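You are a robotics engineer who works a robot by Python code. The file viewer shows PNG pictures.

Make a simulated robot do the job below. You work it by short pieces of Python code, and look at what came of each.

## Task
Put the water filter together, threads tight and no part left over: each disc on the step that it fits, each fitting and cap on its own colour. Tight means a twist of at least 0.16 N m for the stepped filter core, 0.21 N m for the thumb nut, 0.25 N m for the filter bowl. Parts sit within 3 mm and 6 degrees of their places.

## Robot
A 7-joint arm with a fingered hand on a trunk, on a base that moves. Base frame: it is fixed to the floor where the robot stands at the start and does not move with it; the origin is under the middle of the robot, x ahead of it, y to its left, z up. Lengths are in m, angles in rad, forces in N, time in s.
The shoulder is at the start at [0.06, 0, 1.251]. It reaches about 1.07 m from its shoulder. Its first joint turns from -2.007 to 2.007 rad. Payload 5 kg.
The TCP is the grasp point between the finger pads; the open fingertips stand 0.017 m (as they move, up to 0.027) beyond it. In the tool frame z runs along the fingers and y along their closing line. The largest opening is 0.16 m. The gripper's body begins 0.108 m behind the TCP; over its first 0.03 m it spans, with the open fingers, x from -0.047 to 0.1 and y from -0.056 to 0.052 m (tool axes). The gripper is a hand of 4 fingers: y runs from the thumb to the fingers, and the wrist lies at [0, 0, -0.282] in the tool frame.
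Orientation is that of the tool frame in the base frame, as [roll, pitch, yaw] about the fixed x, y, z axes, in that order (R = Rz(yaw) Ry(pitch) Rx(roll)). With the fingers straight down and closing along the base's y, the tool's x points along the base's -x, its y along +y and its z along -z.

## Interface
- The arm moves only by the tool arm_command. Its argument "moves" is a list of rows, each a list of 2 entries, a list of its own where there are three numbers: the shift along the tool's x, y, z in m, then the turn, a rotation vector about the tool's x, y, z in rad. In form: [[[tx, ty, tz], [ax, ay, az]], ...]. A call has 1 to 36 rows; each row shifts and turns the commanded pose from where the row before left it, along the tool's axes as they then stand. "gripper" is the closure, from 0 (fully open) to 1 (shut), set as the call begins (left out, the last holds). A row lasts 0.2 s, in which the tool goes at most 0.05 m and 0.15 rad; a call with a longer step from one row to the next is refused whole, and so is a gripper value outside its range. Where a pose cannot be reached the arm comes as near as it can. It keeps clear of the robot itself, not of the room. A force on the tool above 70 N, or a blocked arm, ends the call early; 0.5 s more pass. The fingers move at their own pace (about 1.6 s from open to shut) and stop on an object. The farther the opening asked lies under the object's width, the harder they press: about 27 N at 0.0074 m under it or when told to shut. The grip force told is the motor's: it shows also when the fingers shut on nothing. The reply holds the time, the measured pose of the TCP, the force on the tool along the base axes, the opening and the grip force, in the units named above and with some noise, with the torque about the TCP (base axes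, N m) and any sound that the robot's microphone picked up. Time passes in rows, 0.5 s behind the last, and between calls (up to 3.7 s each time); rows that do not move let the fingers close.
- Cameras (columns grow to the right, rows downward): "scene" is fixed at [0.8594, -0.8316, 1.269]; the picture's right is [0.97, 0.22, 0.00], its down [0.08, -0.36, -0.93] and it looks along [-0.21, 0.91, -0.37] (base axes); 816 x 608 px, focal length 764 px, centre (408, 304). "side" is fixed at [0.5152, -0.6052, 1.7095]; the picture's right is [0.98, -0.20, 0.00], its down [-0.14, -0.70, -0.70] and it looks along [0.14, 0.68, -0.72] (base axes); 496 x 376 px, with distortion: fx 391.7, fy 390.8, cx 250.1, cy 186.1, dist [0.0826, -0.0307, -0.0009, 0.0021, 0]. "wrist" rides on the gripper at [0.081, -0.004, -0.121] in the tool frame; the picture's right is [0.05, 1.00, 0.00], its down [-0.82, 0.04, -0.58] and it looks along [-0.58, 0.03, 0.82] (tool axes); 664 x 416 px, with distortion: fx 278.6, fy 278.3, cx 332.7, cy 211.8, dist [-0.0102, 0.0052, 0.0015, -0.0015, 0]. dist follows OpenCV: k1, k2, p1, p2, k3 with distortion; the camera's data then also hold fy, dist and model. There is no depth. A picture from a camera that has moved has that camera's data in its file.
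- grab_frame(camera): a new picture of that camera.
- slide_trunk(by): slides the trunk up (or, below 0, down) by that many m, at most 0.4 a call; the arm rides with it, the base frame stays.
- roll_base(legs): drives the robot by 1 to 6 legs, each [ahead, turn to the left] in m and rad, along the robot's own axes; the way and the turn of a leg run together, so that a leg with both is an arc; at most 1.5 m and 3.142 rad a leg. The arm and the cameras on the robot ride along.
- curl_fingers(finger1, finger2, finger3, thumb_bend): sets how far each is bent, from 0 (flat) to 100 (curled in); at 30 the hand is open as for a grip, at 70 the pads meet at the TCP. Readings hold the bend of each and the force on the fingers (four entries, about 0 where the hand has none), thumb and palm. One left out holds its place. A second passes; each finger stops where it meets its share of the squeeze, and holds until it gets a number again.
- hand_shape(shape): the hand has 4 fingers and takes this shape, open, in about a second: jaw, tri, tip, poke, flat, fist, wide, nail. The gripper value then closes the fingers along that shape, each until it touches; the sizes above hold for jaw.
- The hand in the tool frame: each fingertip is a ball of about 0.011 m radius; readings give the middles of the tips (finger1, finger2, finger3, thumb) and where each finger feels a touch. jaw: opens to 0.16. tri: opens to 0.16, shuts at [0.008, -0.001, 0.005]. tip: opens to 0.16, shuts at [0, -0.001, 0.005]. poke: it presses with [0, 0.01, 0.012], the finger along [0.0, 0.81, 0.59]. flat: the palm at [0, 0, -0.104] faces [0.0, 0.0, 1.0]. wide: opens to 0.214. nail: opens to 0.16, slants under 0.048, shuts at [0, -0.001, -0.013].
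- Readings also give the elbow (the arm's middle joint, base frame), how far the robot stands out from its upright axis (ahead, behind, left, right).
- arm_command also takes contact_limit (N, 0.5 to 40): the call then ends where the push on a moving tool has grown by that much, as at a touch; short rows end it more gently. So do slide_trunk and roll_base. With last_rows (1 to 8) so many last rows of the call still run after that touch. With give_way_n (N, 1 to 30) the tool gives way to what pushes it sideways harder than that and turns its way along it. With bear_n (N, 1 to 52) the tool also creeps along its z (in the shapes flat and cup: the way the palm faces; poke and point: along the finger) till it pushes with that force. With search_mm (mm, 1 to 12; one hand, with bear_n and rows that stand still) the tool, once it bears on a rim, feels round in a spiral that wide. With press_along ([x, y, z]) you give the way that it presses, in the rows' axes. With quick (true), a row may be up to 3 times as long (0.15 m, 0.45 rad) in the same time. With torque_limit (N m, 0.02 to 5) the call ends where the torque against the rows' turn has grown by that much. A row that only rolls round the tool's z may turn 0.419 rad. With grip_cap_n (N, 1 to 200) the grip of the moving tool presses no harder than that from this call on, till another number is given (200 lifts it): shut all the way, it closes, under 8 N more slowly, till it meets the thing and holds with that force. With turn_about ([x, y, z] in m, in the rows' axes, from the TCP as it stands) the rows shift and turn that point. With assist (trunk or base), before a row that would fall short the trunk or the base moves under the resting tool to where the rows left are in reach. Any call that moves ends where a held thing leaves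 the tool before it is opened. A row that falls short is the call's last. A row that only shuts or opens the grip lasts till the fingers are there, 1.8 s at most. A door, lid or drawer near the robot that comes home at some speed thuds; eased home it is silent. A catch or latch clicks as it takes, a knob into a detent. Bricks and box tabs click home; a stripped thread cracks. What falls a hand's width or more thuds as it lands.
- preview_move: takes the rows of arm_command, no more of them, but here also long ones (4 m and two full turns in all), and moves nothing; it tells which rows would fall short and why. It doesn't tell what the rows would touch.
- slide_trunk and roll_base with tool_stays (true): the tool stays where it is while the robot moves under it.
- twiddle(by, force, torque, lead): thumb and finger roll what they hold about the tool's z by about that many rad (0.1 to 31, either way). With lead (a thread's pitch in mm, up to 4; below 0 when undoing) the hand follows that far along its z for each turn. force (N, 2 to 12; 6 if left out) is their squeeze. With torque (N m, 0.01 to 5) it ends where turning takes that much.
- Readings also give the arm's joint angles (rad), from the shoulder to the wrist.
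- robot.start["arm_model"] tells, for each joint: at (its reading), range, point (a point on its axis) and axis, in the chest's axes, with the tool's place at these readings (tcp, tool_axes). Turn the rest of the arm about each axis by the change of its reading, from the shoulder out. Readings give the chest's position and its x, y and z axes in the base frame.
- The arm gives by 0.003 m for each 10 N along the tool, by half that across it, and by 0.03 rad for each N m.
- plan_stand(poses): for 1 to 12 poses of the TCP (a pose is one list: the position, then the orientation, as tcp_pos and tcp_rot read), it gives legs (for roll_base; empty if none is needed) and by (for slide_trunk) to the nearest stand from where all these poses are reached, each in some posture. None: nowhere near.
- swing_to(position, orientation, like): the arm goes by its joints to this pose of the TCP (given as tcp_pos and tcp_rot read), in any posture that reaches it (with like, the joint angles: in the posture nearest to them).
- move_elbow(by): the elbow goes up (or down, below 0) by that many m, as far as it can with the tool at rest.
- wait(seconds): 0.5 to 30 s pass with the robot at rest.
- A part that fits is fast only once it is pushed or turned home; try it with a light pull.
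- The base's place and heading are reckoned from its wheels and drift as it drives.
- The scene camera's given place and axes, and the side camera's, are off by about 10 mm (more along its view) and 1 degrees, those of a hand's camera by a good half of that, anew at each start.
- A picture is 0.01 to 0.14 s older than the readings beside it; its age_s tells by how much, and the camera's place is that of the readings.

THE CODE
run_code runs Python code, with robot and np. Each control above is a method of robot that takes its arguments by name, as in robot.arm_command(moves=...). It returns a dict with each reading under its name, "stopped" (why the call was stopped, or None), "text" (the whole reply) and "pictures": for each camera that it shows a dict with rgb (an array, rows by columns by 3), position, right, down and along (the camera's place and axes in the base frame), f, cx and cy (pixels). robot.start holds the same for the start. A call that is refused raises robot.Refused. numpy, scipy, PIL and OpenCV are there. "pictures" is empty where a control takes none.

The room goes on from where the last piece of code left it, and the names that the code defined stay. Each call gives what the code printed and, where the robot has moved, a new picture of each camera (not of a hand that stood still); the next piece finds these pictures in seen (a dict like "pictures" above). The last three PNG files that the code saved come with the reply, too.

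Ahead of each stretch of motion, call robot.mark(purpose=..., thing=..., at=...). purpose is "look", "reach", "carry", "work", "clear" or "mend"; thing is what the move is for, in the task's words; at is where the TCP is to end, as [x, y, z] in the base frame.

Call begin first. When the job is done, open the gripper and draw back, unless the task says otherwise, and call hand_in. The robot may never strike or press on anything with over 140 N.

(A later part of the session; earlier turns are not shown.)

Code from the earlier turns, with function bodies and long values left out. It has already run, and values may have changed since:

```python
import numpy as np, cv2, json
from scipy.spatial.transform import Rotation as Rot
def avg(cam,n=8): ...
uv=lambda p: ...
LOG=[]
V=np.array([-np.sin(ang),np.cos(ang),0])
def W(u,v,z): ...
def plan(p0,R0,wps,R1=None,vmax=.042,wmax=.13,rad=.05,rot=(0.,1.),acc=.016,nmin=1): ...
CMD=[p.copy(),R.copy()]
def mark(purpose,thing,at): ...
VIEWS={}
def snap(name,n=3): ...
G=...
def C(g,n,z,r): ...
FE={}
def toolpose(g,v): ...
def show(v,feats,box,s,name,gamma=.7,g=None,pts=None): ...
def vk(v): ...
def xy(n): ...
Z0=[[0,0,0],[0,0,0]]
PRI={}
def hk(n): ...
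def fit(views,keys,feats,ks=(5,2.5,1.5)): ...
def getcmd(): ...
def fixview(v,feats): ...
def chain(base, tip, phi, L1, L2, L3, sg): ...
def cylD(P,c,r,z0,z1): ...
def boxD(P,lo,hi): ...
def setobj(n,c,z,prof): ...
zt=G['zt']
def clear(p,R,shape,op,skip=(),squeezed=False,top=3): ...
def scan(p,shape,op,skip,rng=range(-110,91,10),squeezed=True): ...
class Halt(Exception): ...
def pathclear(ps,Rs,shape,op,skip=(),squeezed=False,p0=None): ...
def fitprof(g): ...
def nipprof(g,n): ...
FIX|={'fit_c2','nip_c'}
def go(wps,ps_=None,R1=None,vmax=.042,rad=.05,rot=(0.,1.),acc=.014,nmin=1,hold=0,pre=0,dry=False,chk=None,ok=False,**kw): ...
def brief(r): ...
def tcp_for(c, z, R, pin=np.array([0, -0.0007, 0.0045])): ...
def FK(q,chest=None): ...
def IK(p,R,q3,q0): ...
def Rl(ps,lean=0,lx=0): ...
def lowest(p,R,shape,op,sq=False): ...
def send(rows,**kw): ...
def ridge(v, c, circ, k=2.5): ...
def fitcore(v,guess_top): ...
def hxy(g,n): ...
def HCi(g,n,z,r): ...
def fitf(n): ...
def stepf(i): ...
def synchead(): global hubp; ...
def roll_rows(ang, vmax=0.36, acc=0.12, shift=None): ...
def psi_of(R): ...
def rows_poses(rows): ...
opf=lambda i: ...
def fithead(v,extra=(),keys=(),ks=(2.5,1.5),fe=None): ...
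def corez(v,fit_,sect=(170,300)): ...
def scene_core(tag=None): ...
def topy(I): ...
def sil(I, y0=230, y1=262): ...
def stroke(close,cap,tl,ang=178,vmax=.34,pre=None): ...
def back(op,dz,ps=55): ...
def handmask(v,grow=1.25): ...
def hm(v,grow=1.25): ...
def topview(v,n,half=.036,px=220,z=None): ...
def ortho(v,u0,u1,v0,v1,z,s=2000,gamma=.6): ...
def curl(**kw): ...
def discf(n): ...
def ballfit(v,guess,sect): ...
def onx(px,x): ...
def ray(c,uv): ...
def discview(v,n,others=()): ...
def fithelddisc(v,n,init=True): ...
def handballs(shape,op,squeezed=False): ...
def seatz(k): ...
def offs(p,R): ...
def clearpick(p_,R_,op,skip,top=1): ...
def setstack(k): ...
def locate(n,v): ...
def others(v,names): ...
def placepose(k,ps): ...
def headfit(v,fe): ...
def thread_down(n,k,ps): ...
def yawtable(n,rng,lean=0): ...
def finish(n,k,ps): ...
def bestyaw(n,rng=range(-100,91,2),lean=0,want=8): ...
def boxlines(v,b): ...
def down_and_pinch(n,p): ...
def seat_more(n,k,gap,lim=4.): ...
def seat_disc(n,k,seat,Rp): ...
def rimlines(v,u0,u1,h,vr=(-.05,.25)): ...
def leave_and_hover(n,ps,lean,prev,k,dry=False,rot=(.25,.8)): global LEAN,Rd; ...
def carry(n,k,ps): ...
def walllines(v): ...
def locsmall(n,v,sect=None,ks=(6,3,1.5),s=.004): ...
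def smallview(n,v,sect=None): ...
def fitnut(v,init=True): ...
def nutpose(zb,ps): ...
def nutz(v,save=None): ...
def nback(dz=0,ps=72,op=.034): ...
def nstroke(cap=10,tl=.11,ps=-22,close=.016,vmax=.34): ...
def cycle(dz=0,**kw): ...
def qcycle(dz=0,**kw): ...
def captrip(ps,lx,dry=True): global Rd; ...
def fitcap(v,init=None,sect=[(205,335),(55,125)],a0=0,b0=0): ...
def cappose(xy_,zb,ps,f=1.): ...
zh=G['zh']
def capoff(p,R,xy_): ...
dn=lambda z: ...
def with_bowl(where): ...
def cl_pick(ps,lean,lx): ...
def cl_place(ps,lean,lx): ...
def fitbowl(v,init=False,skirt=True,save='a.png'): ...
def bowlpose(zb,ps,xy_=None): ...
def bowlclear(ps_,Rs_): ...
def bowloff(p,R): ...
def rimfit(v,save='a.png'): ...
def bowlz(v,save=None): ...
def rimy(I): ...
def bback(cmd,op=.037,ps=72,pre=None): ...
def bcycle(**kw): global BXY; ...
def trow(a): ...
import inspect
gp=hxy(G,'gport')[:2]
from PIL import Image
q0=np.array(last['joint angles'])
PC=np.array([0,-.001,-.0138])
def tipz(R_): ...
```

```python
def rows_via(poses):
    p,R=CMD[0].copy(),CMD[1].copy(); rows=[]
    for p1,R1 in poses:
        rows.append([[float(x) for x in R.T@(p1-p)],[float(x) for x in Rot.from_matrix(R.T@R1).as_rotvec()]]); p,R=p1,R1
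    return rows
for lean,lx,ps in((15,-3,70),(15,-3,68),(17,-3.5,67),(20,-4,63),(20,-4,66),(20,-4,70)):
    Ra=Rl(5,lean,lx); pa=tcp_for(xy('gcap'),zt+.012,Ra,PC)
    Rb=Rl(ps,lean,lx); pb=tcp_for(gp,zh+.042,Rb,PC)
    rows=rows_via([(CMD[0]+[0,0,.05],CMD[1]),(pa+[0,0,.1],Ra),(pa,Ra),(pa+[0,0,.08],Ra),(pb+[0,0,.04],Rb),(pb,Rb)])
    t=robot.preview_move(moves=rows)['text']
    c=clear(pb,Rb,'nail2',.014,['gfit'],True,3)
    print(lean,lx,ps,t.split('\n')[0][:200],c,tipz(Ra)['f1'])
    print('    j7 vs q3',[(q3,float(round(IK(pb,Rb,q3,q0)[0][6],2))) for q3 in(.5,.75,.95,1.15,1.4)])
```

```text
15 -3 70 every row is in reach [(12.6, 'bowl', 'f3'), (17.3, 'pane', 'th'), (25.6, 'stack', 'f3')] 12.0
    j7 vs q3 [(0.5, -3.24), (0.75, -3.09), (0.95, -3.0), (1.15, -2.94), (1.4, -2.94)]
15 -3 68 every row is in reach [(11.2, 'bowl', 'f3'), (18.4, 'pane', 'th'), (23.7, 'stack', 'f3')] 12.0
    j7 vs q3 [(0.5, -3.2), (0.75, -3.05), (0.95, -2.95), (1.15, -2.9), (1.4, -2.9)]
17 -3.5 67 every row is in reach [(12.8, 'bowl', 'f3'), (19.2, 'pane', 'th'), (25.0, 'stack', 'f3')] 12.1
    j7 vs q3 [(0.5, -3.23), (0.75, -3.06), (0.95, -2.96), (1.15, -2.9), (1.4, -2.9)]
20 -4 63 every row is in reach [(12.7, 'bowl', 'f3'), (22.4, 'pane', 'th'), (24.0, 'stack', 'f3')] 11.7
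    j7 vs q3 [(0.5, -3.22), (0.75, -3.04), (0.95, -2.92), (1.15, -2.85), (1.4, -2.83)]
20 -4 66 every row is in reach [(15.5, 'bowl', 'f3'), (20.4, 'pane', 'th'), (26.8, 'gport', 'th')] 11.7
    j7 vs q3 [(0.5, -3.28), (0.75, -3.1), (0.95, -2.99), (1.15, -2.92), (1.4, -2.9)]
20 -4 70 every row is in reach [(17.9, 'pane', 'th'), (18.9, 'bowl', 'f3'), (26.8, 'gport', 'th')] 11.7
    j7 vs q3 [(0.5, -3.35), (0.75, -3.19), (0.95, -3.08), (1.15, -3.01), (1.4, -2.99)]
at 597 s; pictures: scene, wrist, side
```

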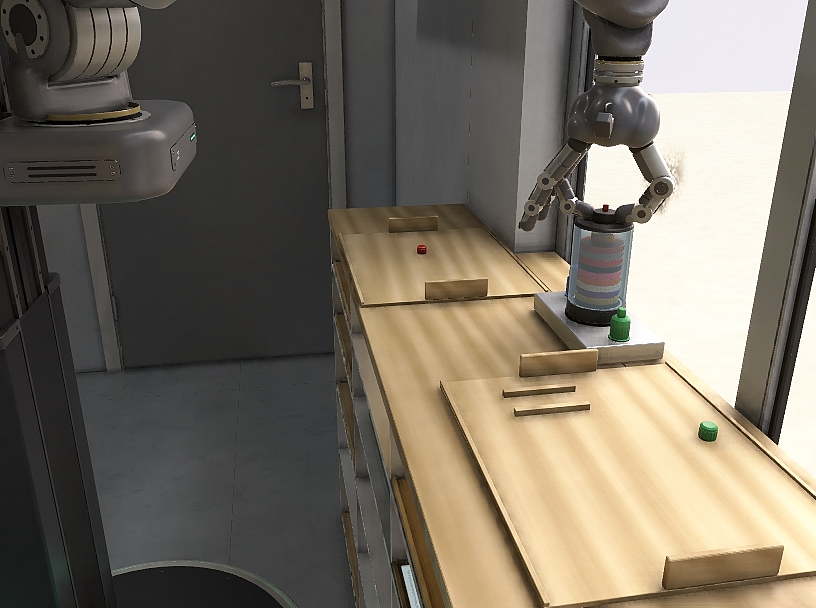

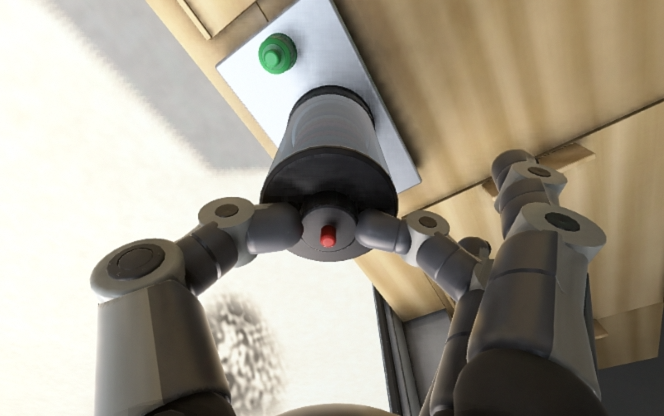

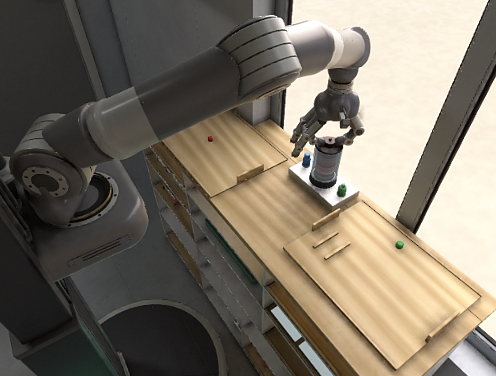

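```python
LEAN,LX=18,-4
Rd=Rl(5,LEAN,LX); pd=tcp_for(xy('gcap'),zt+.0133,Rd,PC); hov=pd+[0,0,.024]
p0=CMD[0].copy(); uh=uv(hov).ravel()
wps=[p0+[0,0,.05], W(.878,-.40,1.05), W(uh[0]-.003,uh[1],.94), hov]
wps=[np.ravel(w) for w in wps]
ps_,Rs_=plan(CMD[0],CMD[1],wps,Rd,vmax=.042,rad=.04,rot=(.15,.85),acc=.014,nmin=1)
cs=[clear(p_,R_,'nail2',.041,['nutS','stack','core'],False,1)[0] for p_,R_ in zip(ps_,Rs_)]; print(cs)
assert min(c[0] for c in cs[1:])>14
mark('clear','filter bowl',p0+[0,0,.04])
r=send([Z0],gripper=1-.041/.16,grip_cap_n=10)
print(r['opening'],r['moment'],r.get('heard'))
assert r['opening']>.037
mark('reach','green cap',hov)
r=go(wps,R1=Rd,rad=.04,rot=(.15,.85),chk=('nail2',.041,['bowl','nutS','stack','core'],False))
```

```text
[(7.6, 'bowl', 'f2'), (17.3, 'pane', 'th'), (21.4, 'pane', 'th'), (30.5, 'pane', 'th'), (27.7, 'post', 'th'), (25.1, 'post', 'th'), (33.9, 'post', 'body'), (39.0, 'post', 'body'), (44.0, 'post', 'body'), (48.6, 'post', 'box'), (45.6, 'post', 'f3'), (27.4, 'gcap', 'th'), (17.8, 'gcap', 'th')]
t 598.9 stop:  | tcp [0.8947 0.1815 1.0015] uv [ 0.8886 -0.2092] psi 53.8 tilt [ 0.0025 -0.0005] | d_cmd [ 1.3 -0.8 -0. ]
   F [0.1, 0.3, 2.8] M [0.01, 0.0, 0.01] open 0.0377 grip 0.1 ff [0.1, 1.6, 0.0, 0.1, 0.9, 0.0] j7 -2.445
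   tips [[0.0299, 0.1235, -0.0139], [0.0001, 0.0282, -0.0117], [-0.0303, 0.1232, -0.0143], [-0.0001, -0.0316, -0.014]] {'mean force': [-0.2, 0.15, 1.87], 'touch': [None, [0.0009, 0.0228, -0.0019], None, [0.0001, -0.0321, -0.0022]]}
0.0377 [0.01, 0.0, 0.01] None
13 rows; clearance [(16.9, 'pane', 'th', 1), (17.8, 'gcap', 'th', 13), (24.4, 'post', 'th', 6), (32.3, 'rimB2', 'th', 13)]
every row is in reach
t 602.1 stop:  | tcp [ 1.0189 -0.0769  0.8694] uv [ 0.8934 -0.4958] psi 5.0 tilt [0.2373 0.2107] | d_cmd [-0.7  0.7 -1.3]
   F [-0.4, 0.1, 0.3] M [-0.01, 0.01, 0.02] open 0.0402 grip 0.1 ff [0.0, 0.0, 0.0, 0.1, 0.0, 0.0] j7 -2.032
   tips [[0.0305, 0.1248, -0.0155], [0.0001, 0.0314, -0.0109], [-0.0299, 0.123, -0.0126], [-0.0009, -0.0326, -0.014]] {}
at 602 s; pictures: scene, wrist, side
```

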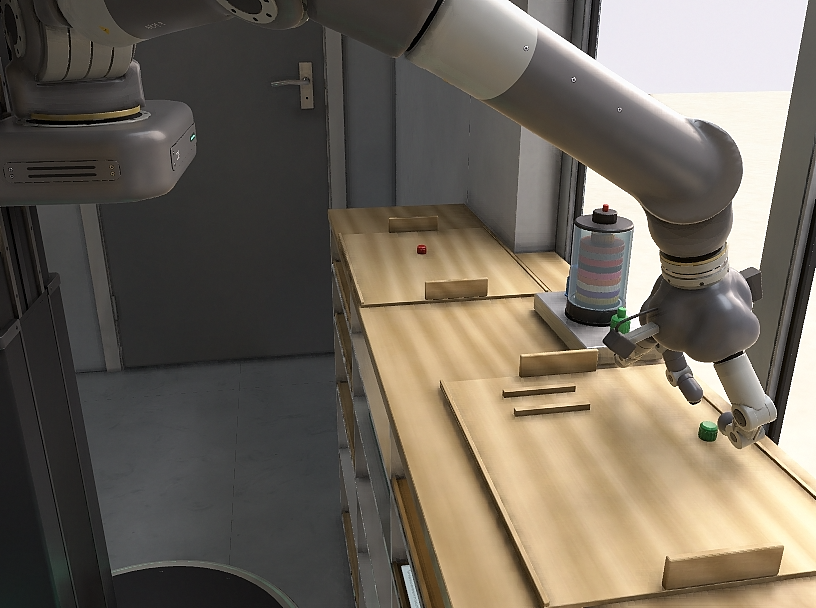

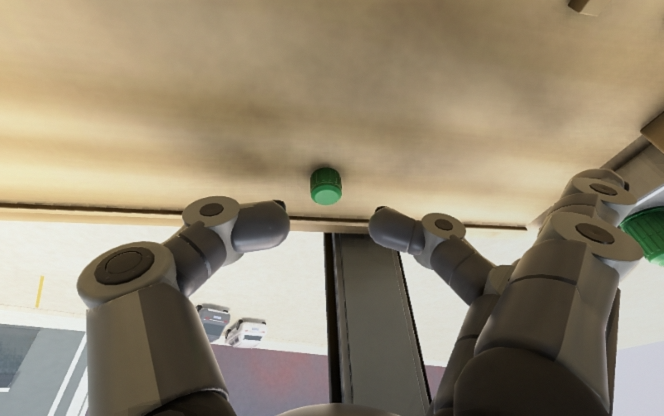

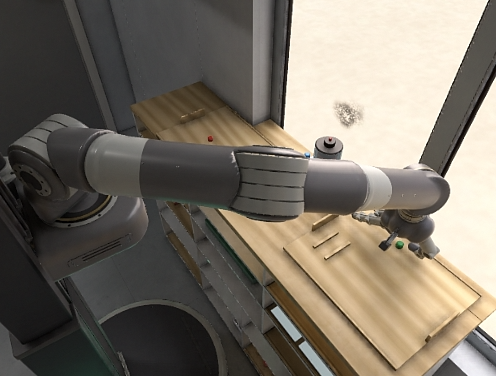

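```python
p,R=locsmall('gcap','gc1')
show('gc1',['gcap','gcap_t'],(290,150,370,220),10,'/tmp/a.png')
Rd=Rl(5,LEAN,LX); pd=tcp_for(xy('gcap'),zt+.0133,Rd,PC); print((pd-p)*1e3, Rot.from_matrix(R.T@Rd).as_rotvec())
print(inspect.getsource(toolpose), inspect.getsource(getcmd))
```

```text
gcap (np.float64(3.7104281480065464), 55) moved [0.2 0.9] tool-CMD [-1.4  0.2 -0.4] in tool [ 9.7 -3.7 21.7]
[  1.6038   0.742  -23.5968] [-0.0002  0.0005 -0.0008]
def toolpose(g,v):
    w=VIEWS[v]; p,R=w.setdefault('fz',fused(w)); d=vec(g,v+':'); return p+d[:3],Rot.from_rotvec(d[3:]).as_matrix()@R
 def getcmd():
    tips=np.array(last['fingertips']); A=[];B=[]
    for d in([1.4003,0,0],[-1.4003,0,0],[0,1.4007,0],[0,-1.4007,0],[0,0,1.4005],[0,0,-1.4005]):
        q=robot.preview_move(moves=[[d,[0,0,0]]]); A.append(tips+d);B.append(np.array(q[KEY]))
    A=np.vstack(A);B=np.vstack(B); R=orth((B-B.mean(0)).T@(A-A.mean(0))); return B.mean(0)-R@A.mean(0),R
at 602 s; pictures: a.png
```

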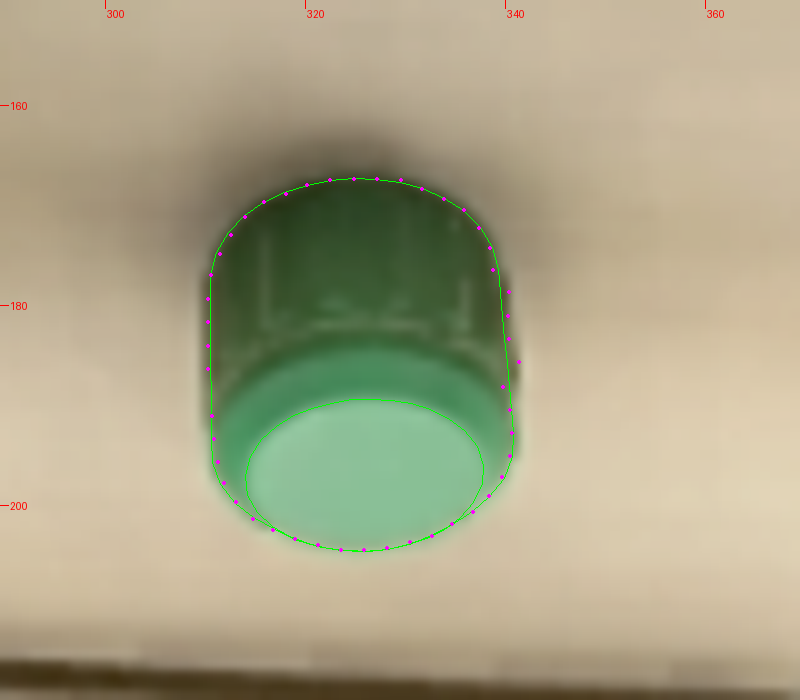

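```python
CMD[0]=CMD[0]+(p-CMD[0])*[.8,.8,1]
mark('reach','green cap',pd)
r=go([pd+[0,0,.017],pd-[0,0,.002]],R1=Rd,vmax=.004,acc=.004,rad=.002,contact_limit=3,gripper=1-.026/.16)
p,R,d=smallview('gcap','gc2')
cc=R.T@(np.r_[xy('gcap'),zt+.0125]-p); print('cap axis at 12.5 mm, in tool',(cc*1e3).round(1))
show('gc2',['gcap','gcap_t'],(270,170,390,260),7,'/tmp/a.png')
```

```text
t 604.2 stop: stopped in row 7: the force on the tool changed by as much as was asked; the commanded pos | tcp [ 1.0206 -0.0771  0.848 ] uv [ 0.8949 -0.4967] psi 5.1 tilt [0.2379 0.2095] | d_cmd [ 0.8 -0.5  3.3]
   F [0.8, -0.2, 0.9] M [-0.06, 0.0, 0.0] open 0.0257 grip 0.0 ff [0.1, 0.0, 0.0, 0.0, 0.9, 0.0] j7 -2.037
   tips [[0.0303, 0.1227, -0.0134], [-0.0003, 0.0239, -0.012], [-0.0301, 0.1245, -0.0152], [-0.0004, -0.0251, -0.0136]] {'touch': [None, None, None, [0.0077, -0.0271, -0.0024]]}
(np.float64(4.597954028392768), 54) tool-CMD [-0.1  0.5  0.2] in tool [ 5.1 -1.7  0. ]
cap axis at 12.5 mm, in tool [  1.3  -0.8 -11.8]
at 604 s; pictures: scene, wrist, side, a.png
```

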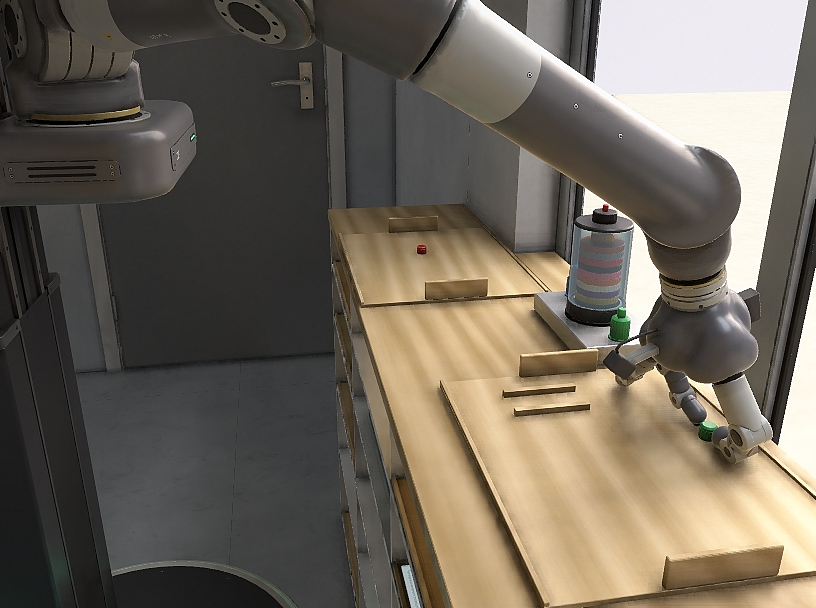

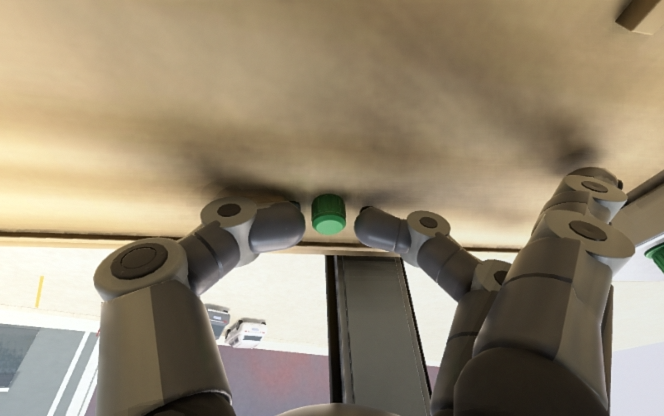

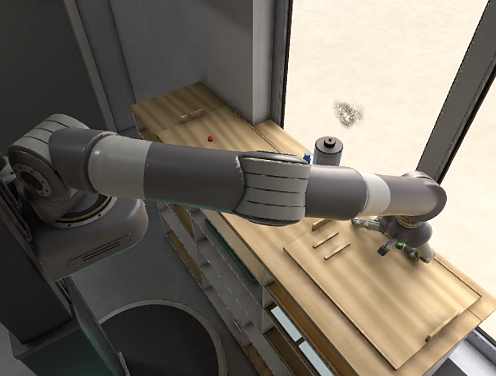

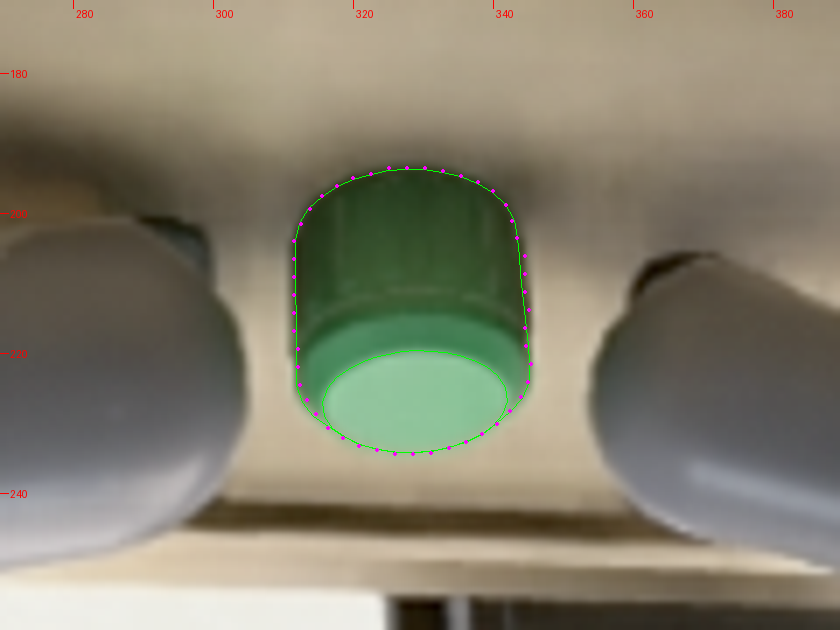

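```python
CMD[:]=getcmd()
row=dn(.0009); row[0][0]+=.0004
mark('reach','green cap',CMD[0])
r=send([row,Z0,Z0],gripper=1-.003/.16,grip_cap_n=10)
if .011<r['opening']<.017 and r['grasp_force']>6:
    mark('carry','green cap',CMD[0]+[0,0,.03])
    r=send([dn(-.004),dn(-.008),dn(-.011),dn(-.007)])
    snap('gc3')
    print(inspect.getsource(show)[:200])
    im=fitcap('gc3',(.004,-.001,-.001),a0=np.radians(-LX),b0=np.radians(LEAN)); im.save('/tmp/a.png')
```

```text
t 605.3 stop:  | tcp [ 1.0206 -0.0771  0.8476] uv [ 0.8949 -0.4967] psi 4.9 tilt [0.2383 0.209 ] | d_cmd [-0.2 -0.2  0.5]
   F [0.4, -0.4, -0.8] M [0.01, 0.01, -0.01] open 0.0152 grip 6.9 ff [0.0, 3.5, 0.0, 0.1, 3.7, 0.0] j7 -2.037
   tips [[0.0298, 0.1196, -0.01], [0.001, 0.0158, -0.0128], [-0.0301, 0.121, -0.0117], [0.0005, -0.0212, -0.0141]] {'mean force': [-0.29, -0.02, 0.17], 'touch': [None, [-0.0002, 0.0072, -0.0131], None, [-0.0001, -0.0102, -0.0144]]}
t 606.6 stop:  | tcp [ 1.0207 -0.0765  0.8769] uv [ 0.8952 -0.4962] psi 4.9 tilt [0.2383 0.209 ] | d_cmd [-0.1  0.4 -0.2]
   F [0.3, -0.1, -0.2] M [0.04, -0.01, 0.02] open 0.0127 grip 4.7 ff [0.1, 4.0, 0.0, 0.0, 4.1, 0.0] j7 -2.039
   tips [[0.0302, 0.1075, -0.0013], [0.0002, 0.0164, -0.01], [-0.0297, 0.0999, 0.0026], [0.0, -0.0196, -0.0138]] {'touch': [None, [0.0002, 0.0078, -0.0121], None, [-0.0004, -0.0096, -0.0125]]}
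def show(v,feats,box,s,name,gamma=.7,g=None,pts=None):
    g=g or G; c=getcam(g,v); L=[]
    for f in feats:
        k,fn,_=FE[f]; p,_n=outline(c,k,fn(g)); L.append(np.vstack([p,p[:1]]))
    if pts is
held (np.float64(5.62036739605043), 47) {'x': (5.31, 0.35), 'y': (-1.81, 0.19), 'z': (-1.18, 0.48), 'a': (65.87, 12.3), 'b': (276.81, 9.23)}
at 607 s; pictures: scene, wrist, side, a.png
```

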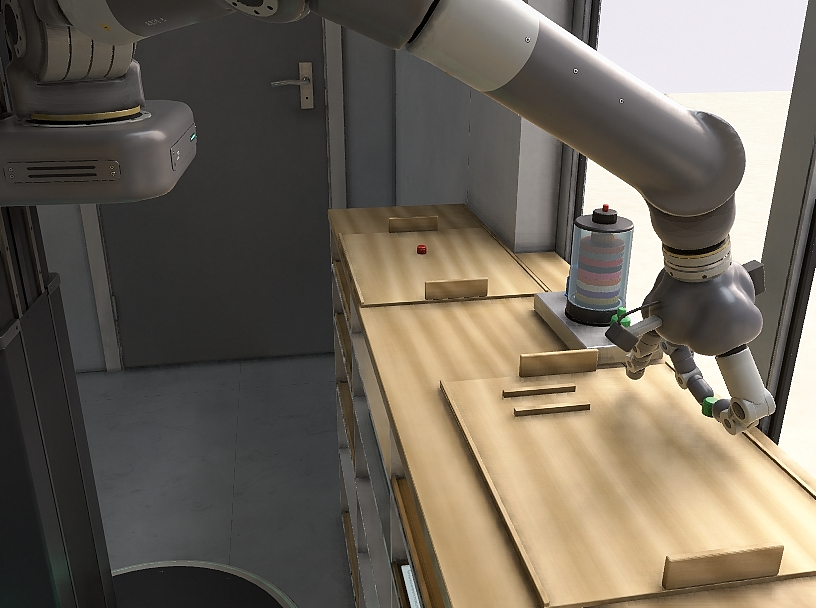

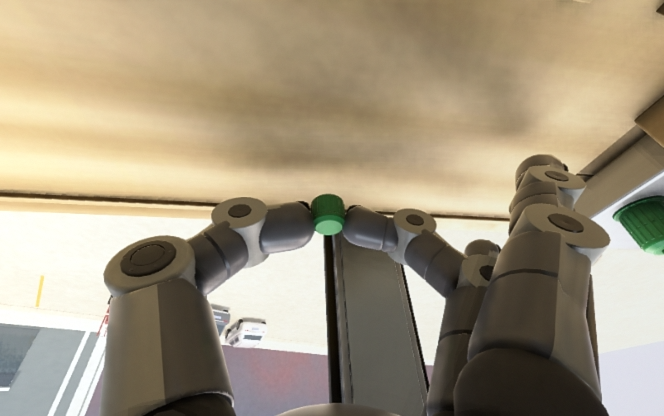

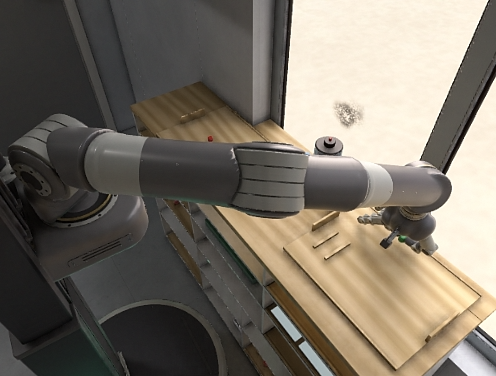

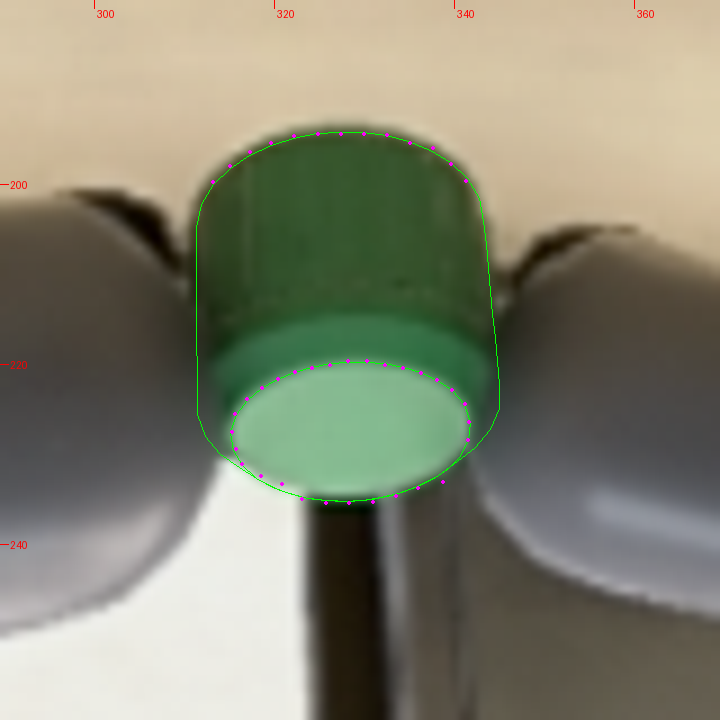

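```python
res={}
for v in('gc2','gc3'):
    fitcap(v,(.0048,-.0017,-.0004),a0=np.radians(-LX),b0=np.radians(LEAN)); res[v]=np.array([G[k] for k in hk('hw')])
print(hk('hw'),(res['gc3']-res['gc2'])*1e3)
p2,R2=toolpose(G,'gc2'); o_true=R2.T@(np.r_[xy('gcap'),zt]-p2); ax=R2.T@np.array([0,0,-1.]); print(o_true*1e3, ax, -np.arcsin(ax[1]), np.arctan2(ax[0],ax[2]))
a=VIEWS['gc2']['rgb'][180:250,295:360]; b=VIEWS['gc3']['rgb'][180:250,295:360]
Image.fromarray(np.clip(np.hstack([a,b]),0,255).astype(np.uint8)).resize((1300,700),Image.BICUBIC).save('/tmp/a.png')
```

```text
held (np.float64(4.729714889329619), 48) {'x': (5.57, 0.34), 'y': (-1.64, 0.17), 'z': (-0.6, 0.46), 'a': (71.09, 11.2), 'b': (311.59, 8.78)}
held (np.float64(6.224908920403612), 47) {'x': (5.07, 0.35), 'y': (-1.78, 0.2), 'z': (-0.71, 0.51), 'a': (65.48, 12.64), 'b': (282.76, 10.07)}
['hw_x', 'hw_y', 'hw_z', 'hw_a', 'hw_b'] [ -0.503   -0.139   -0.1071  -5.614  -28.8342]
[ 5.148  -1.6706  0.0359] [ 0.3089 -0.0686  0.9486] 0.06861201247491995 0.31475040436482055
at 607 s; pictures: a.png
```

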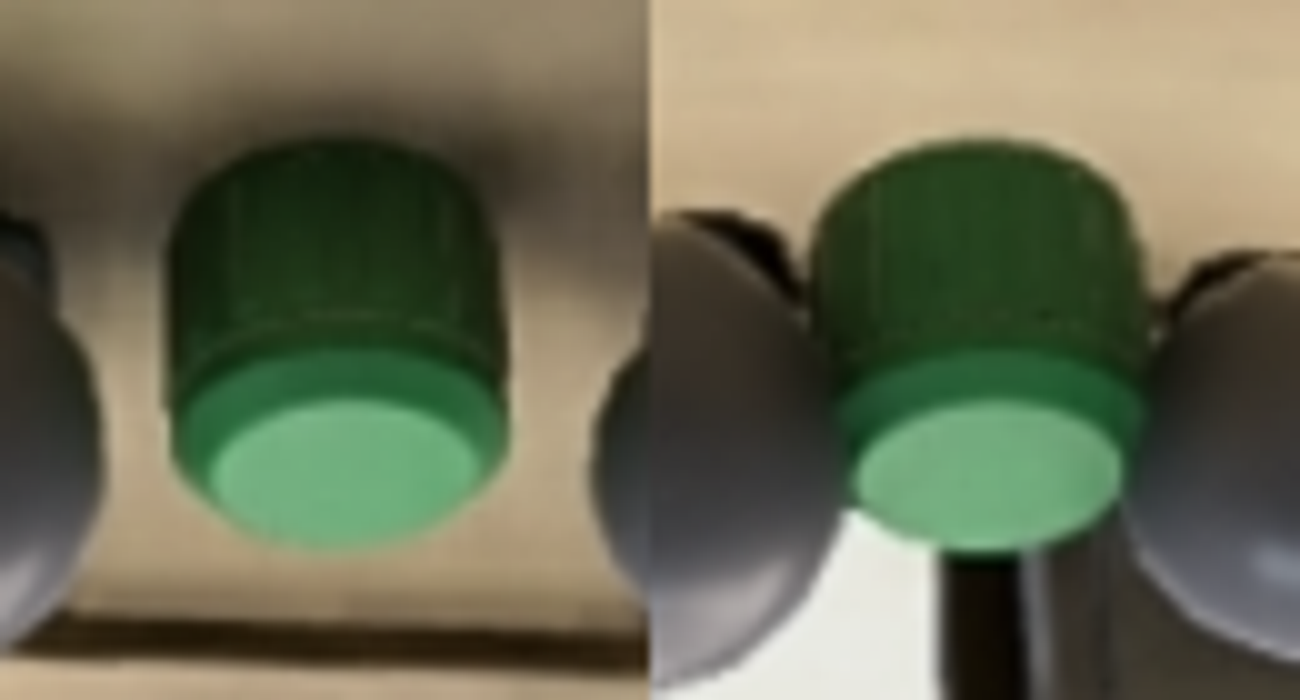

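```python
for k,v_ in zip(hk('hw'),(.0048,-.0018,-.0003,.067,.305)): G[k]=v_
pb,Rb=cappose(gp,zh+.048,65); print(pb,uv(pb),psi_of(Rb))
best=[]
for um in(.84,.855,.87):
  for vm in(-.44,-.40):
    for zm in(.925,.94):
      for r1 in(.6,.75,.9):
        wps=[np.ravel(W(um,vm,zm)),pb+[0,0,.012]-.02*np.r_[V[:2],0],pb]
        ps_,Rs_=plan(CMD[0],CMD[1],wps,Rb,vmax=.03,rad=.04,rot=(0.,r1),acc=.01,nmin=1)
        c=pathclear(ps_,Rs_,'nail2',.014,['gcap','gfit'],True); best.append((c[0][0],c[1][0],len(ps_),um,vm,zm,r1,c[:3]))
best.sort(key=lambda b:-(b[0]+.3*b[1]))
for b in best[:6]: print(b)
```

```text
[0.9237 0.1158 0.9172] [[ 0.8875 -0.281   0.9172]] 65.58195349206301
(11.8, 19.7, 13, 0.84, -0.44, 0.925, 0.75, [(11.8, 'bowl', 'f3', 13), (19.7, 'pane', 'th', 12), (19.8, 'post', 'th', 9)])
(11.8, 19.7, 12, 0.84, -0.44, 0.925, 0.9, [(11.8, 'bowl', 'f3', 12), (19.7, 'pane', 'th', 12), (24.5, 'post', 'th', 9)])
(11.8, 19.7, 12, 0.84, -0.44, 0.94, 0.9, [(11.8, 'bowl', 'f3', 12), (19.7, 'pane', 'th', 12), (24.1, 'post', 'th', 9)])
(11.8, 19.7, 16, 0.84, -0.4, 0.925, 0.6, [(11.8, 'bowl', 'f3', 16), (19.7, 'pane', 'th', 15), (26.5, 'stack', 'f3', 16)])
(11.8, 19.7, 13, 0.84, -0.4, 0.925, 0.75, [(11.8, 'bowl', 'f3', 13), (19.7, 'pane', 'th', 12), (26.5, 'stack', 'f3', 13)])
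(11.8, 19.7, 12, 0.84, -0.4, 0.925, 0.9, [(11.8, 'bowl', 'f3', 12), (19.7, 'pane', 'th', 12), (24.5, 'h3', 'f1', 4)])
at 607 s; pictures: none, as the robot has not moved
```

```python
wps=[np.ravel(W(.84,-.41,.94)),pb+[0,0,.012]-.02*np.r_[V[:2],0],pb]
mark('carry','green cap',pb-[0,0,.018])
r=go(wps,R1=Rb,vmax=.028,rad=.04,rot=(0.,.82),acc=.008,chk=('nail2',.014,['gcap','gfit'],True))
snap('gc4')
print([k for k in FE if 'g' in k or 'f' in k]); 
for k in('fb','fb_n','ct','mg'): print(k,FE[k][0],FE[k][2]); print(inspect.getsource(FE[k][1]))
```

```text
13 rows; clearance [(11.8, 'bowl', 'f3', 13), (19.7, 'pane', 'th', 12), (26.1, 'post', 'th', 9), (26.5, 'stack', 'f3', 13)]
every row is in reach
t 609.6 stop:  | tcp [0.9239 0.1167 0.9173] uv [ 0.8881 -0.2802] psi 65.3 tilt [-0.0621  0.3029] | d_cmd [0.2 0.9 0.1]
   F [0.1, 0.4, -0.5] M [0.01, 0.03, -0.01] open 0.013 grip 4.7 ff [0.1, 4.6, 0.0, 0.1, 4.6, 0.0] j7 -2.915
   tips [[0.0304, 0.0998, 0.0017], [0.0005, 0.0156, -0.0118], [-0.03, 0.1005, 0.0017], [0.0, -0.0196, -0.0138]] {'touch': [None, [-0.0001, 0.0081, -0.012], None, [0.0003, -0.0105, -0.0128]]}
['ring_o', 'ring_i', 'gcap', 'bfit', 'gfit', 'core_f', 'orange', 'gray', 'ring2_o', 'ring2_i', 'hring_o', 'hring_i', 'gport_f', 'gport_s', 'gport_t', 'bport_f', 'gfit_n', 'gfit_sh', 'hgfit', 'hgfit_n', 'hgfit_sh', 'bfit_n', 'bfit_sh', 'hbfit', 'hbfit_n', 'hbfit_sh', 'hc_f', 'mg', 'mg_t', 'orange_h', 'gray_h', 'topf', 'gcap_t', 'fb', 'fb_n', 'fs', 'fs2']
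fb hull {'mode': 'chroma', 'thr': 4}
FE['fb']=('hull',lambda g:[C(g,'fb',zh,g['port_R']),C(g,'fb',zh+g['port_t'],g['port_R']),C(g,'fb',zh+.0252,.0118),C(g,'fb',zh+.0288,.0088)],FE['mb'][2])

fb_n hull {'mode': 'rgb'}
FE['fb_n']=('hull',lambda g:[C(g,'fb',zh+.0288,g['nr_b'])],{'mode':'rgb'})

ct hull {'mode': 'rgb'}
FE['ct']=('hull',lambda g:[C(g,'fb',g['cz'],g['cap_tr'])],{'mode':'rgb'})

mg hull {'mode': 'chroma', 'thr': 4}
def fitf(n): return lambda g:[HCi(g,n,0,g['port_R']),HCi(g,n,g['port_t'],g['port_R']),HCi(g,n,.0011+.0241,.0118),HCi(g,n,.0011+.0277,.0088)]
at 610 s; pictures: scene, wrist, side
```

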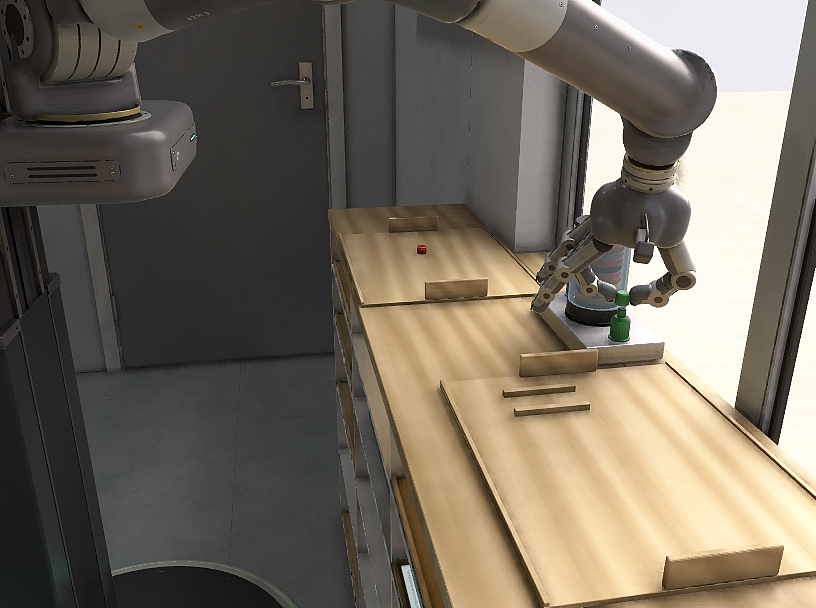

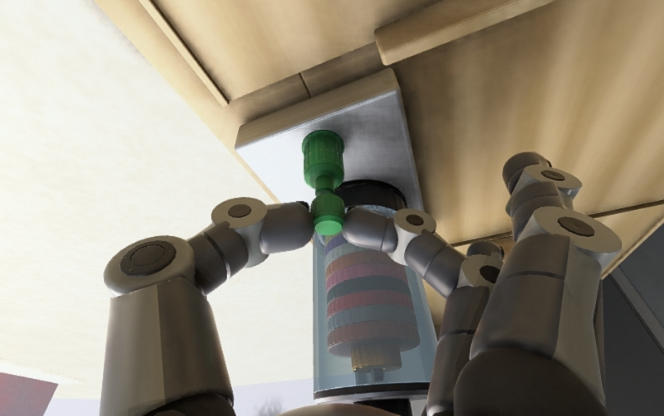

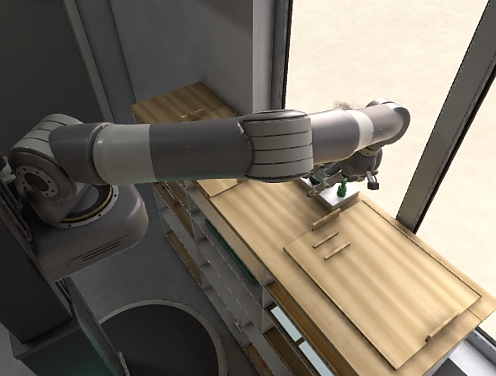

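```python
G['fg_x'],G['fg_y']=gp; PRI['fg_x']=(gp[0],.003); PRI['fg_y']=(gp[1],.003)
try: FIX.update(['fg_x','fg_y'])
except Exception as e: print(e)
FE['fg']=('hull',lambda g:[C(g,'fg',zh,g['port_R']),C(g,'fg',zh+g['port_t'],g['port_R']),C(g,'fg',zh+.0252,.0118),C(g,'fg',zh+.0288,.0088)],FE['mb'][2])
FE['fg_n']=('hull',lambda g:[C(g,'fg',zh+.0288,g['nr_b'])],{'mode':'rgb'})
FE['fg_nt']=('hull',lambda g:[C(g,'fg',zh+.0395,g['nr_b'])],{'mode':'rgb'})
print(G['nr_b'],G['port_R'])
o=fit(['gc4'],vk('gc4')+['fg_x','fg_y'],[('gc4','fg',[(165,375)])],ks=(4,2,1.5)); p,R=toolpose(G,'gc4')
print(o[:2],(xy('fg')-gp)*1e3,(p-CMD[0])*1e3)
capoff(p,R,xy('fg'))
show('gc4',['fg','fg_n','fg_nt'],(270,115,380,245),7,'/tmp/a.png')
w,_=avg('scene',4); zoomed=Image.fromarray(np.clip(w['rgb'],0,255).astype(np.uint8)).crop((560,260,690,360)).resize((1040,800),Image.BICUBIC); zoomed.save('/tmp/b.png')
```

```text
0.0039 0.013758334310799977
(np.float64(6.305115961544638), 38) [ 0.8416 -0.1235] [-0.4082  0.115   0.409 ]
   cap-nipple xy [-1.27  0.23] bottom above plate 48.4 tilt [1. 1.]
at 610 s; pictures: a.png, b.png
```

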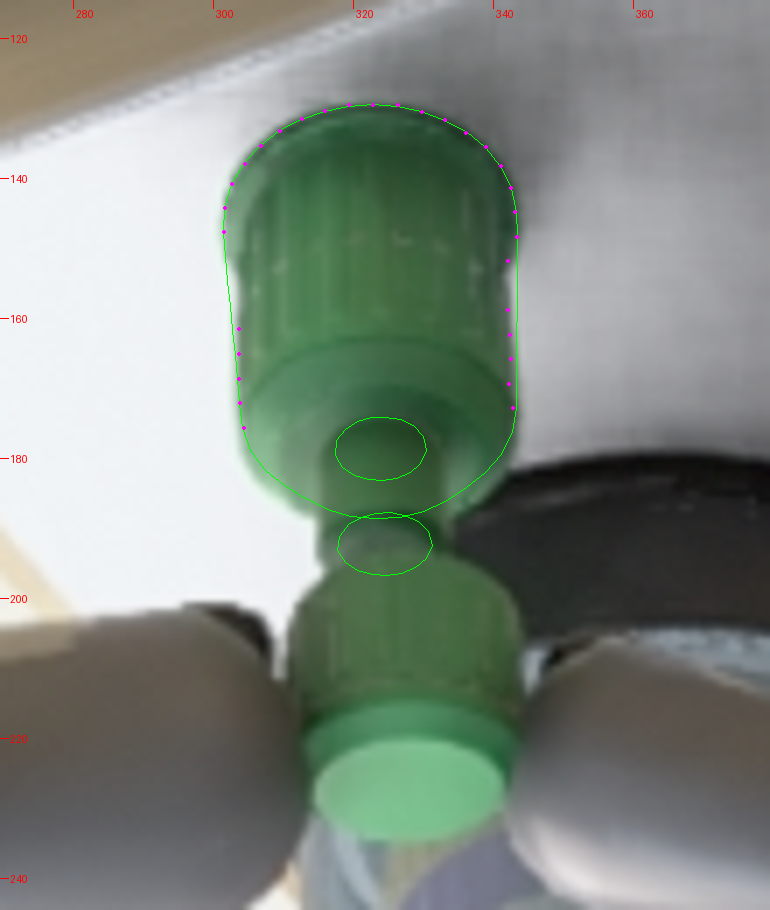

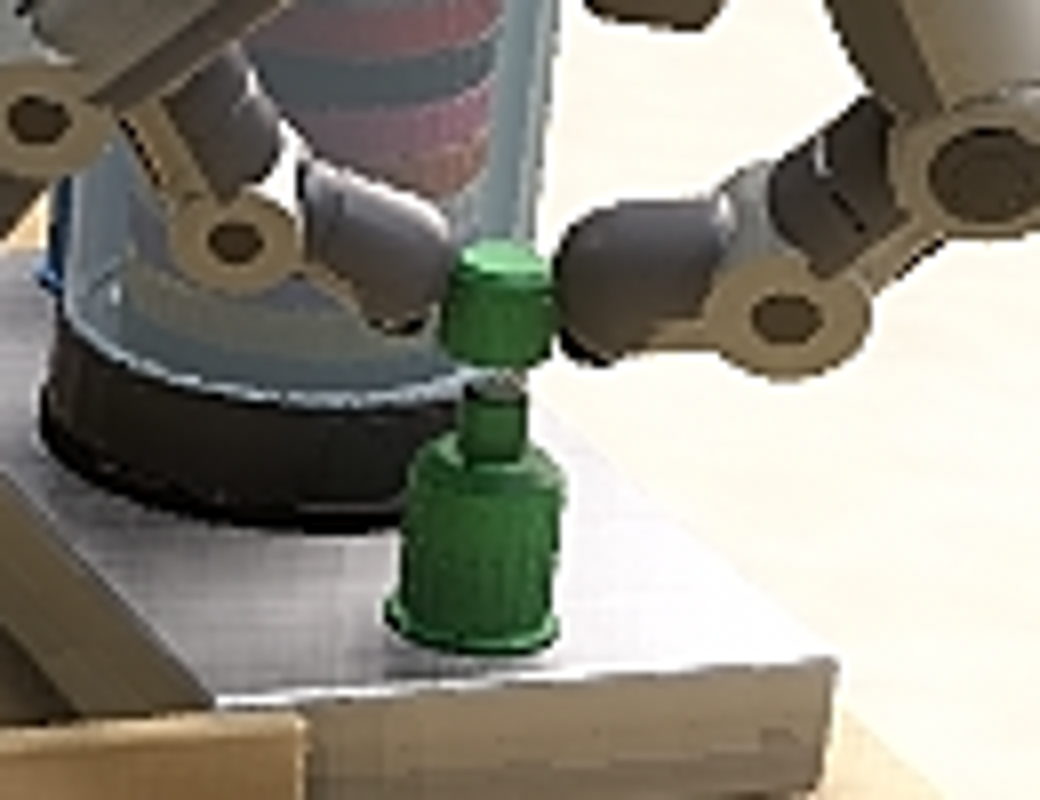

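```python
off=np.array([.0011,-.0002,0]); p_=CMD[0].copy()
mark('carry','green cap',p_+off-[0,0,.0196])
r=go([p_+off-[0,0,.004],p_+off-[0,0,.022]],vmax=.0025,acc=.0025,rad=.001,contact_limit=4)
snap('gc5')
o=fit(['gc5'],vk('gc5'),[('gc5','fg',[(165,375)])],ks=(4,2,1.5)); p,R=toolpose(G,'gc5'); print(o[:2],(p-CMD[0])*1e3)
im=fitcap('gc5',(.0048,-.0018,-.0003),sect=[(205,335),(70,110)],a0=.067,b0=.305); capoff(p,R,xy('fg'))
show('gc5',['fg','fg_n'],(270,130,380,260),7,'/tmp/a.png')
def scz(box=(560,260,690,360),name='/tmp/b.png',s=8,cam='scene'):
    w,_=avg(cam,4); im=Image.fromarray(np.clip(w['rgb'],0,255).astype(np.uint8)).crop(box); im.resize((im.width*s,im.height*s),Image.BICUBIC).save(name)
scz()
```

```text
t 612.2 stop: stopped in row 9: the force on the tool changed by as much as was asked; the commanded pos | tcp [0.9254 0.1163 0.8983] uv [ 0.8893 -0.2812] psi 65.4 tilt [-0.062   0.3055] | d_cmd [0.6 0.7 3.1]
   F [-0.9, 0.1, 1.4] M [0.0, 0.0, 0.05] open 0.0131 grip 7.7 ff [0.1, 7.3, 0.0, 0.1, 6.8, 0.0] j7 -2.918
   tips [[0.0297, 0.0954, 0.0042], [0.0005, 0.0156, -0.0118], [-0.0296, 0.0958, 0.004], [0.0, -0.0196, -0.0138]] {'touch': [None, [-0.0006, 0.0076, -0.0129], None, [0.0003, -0.0101, -0.014]]}
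(np.float64(8.661532396893781), 36) [-0.5289 -0.1743  0.5774]
held (np.float64(11.72816801803371), 38) {'x': (5.44, 0.39), 'y': (-1.64, 0.18), 'z': (-1.3, 0.68), 'a': (50.51, 11.61), 'b': (334.58, 13.66)}
   cap-nipple xy [ 0.24 -0.43] bottom above plate 30.4 tilt [-14. -25.]
at 612 s; pictures: scene, wrist, side, a.png, b.png
```

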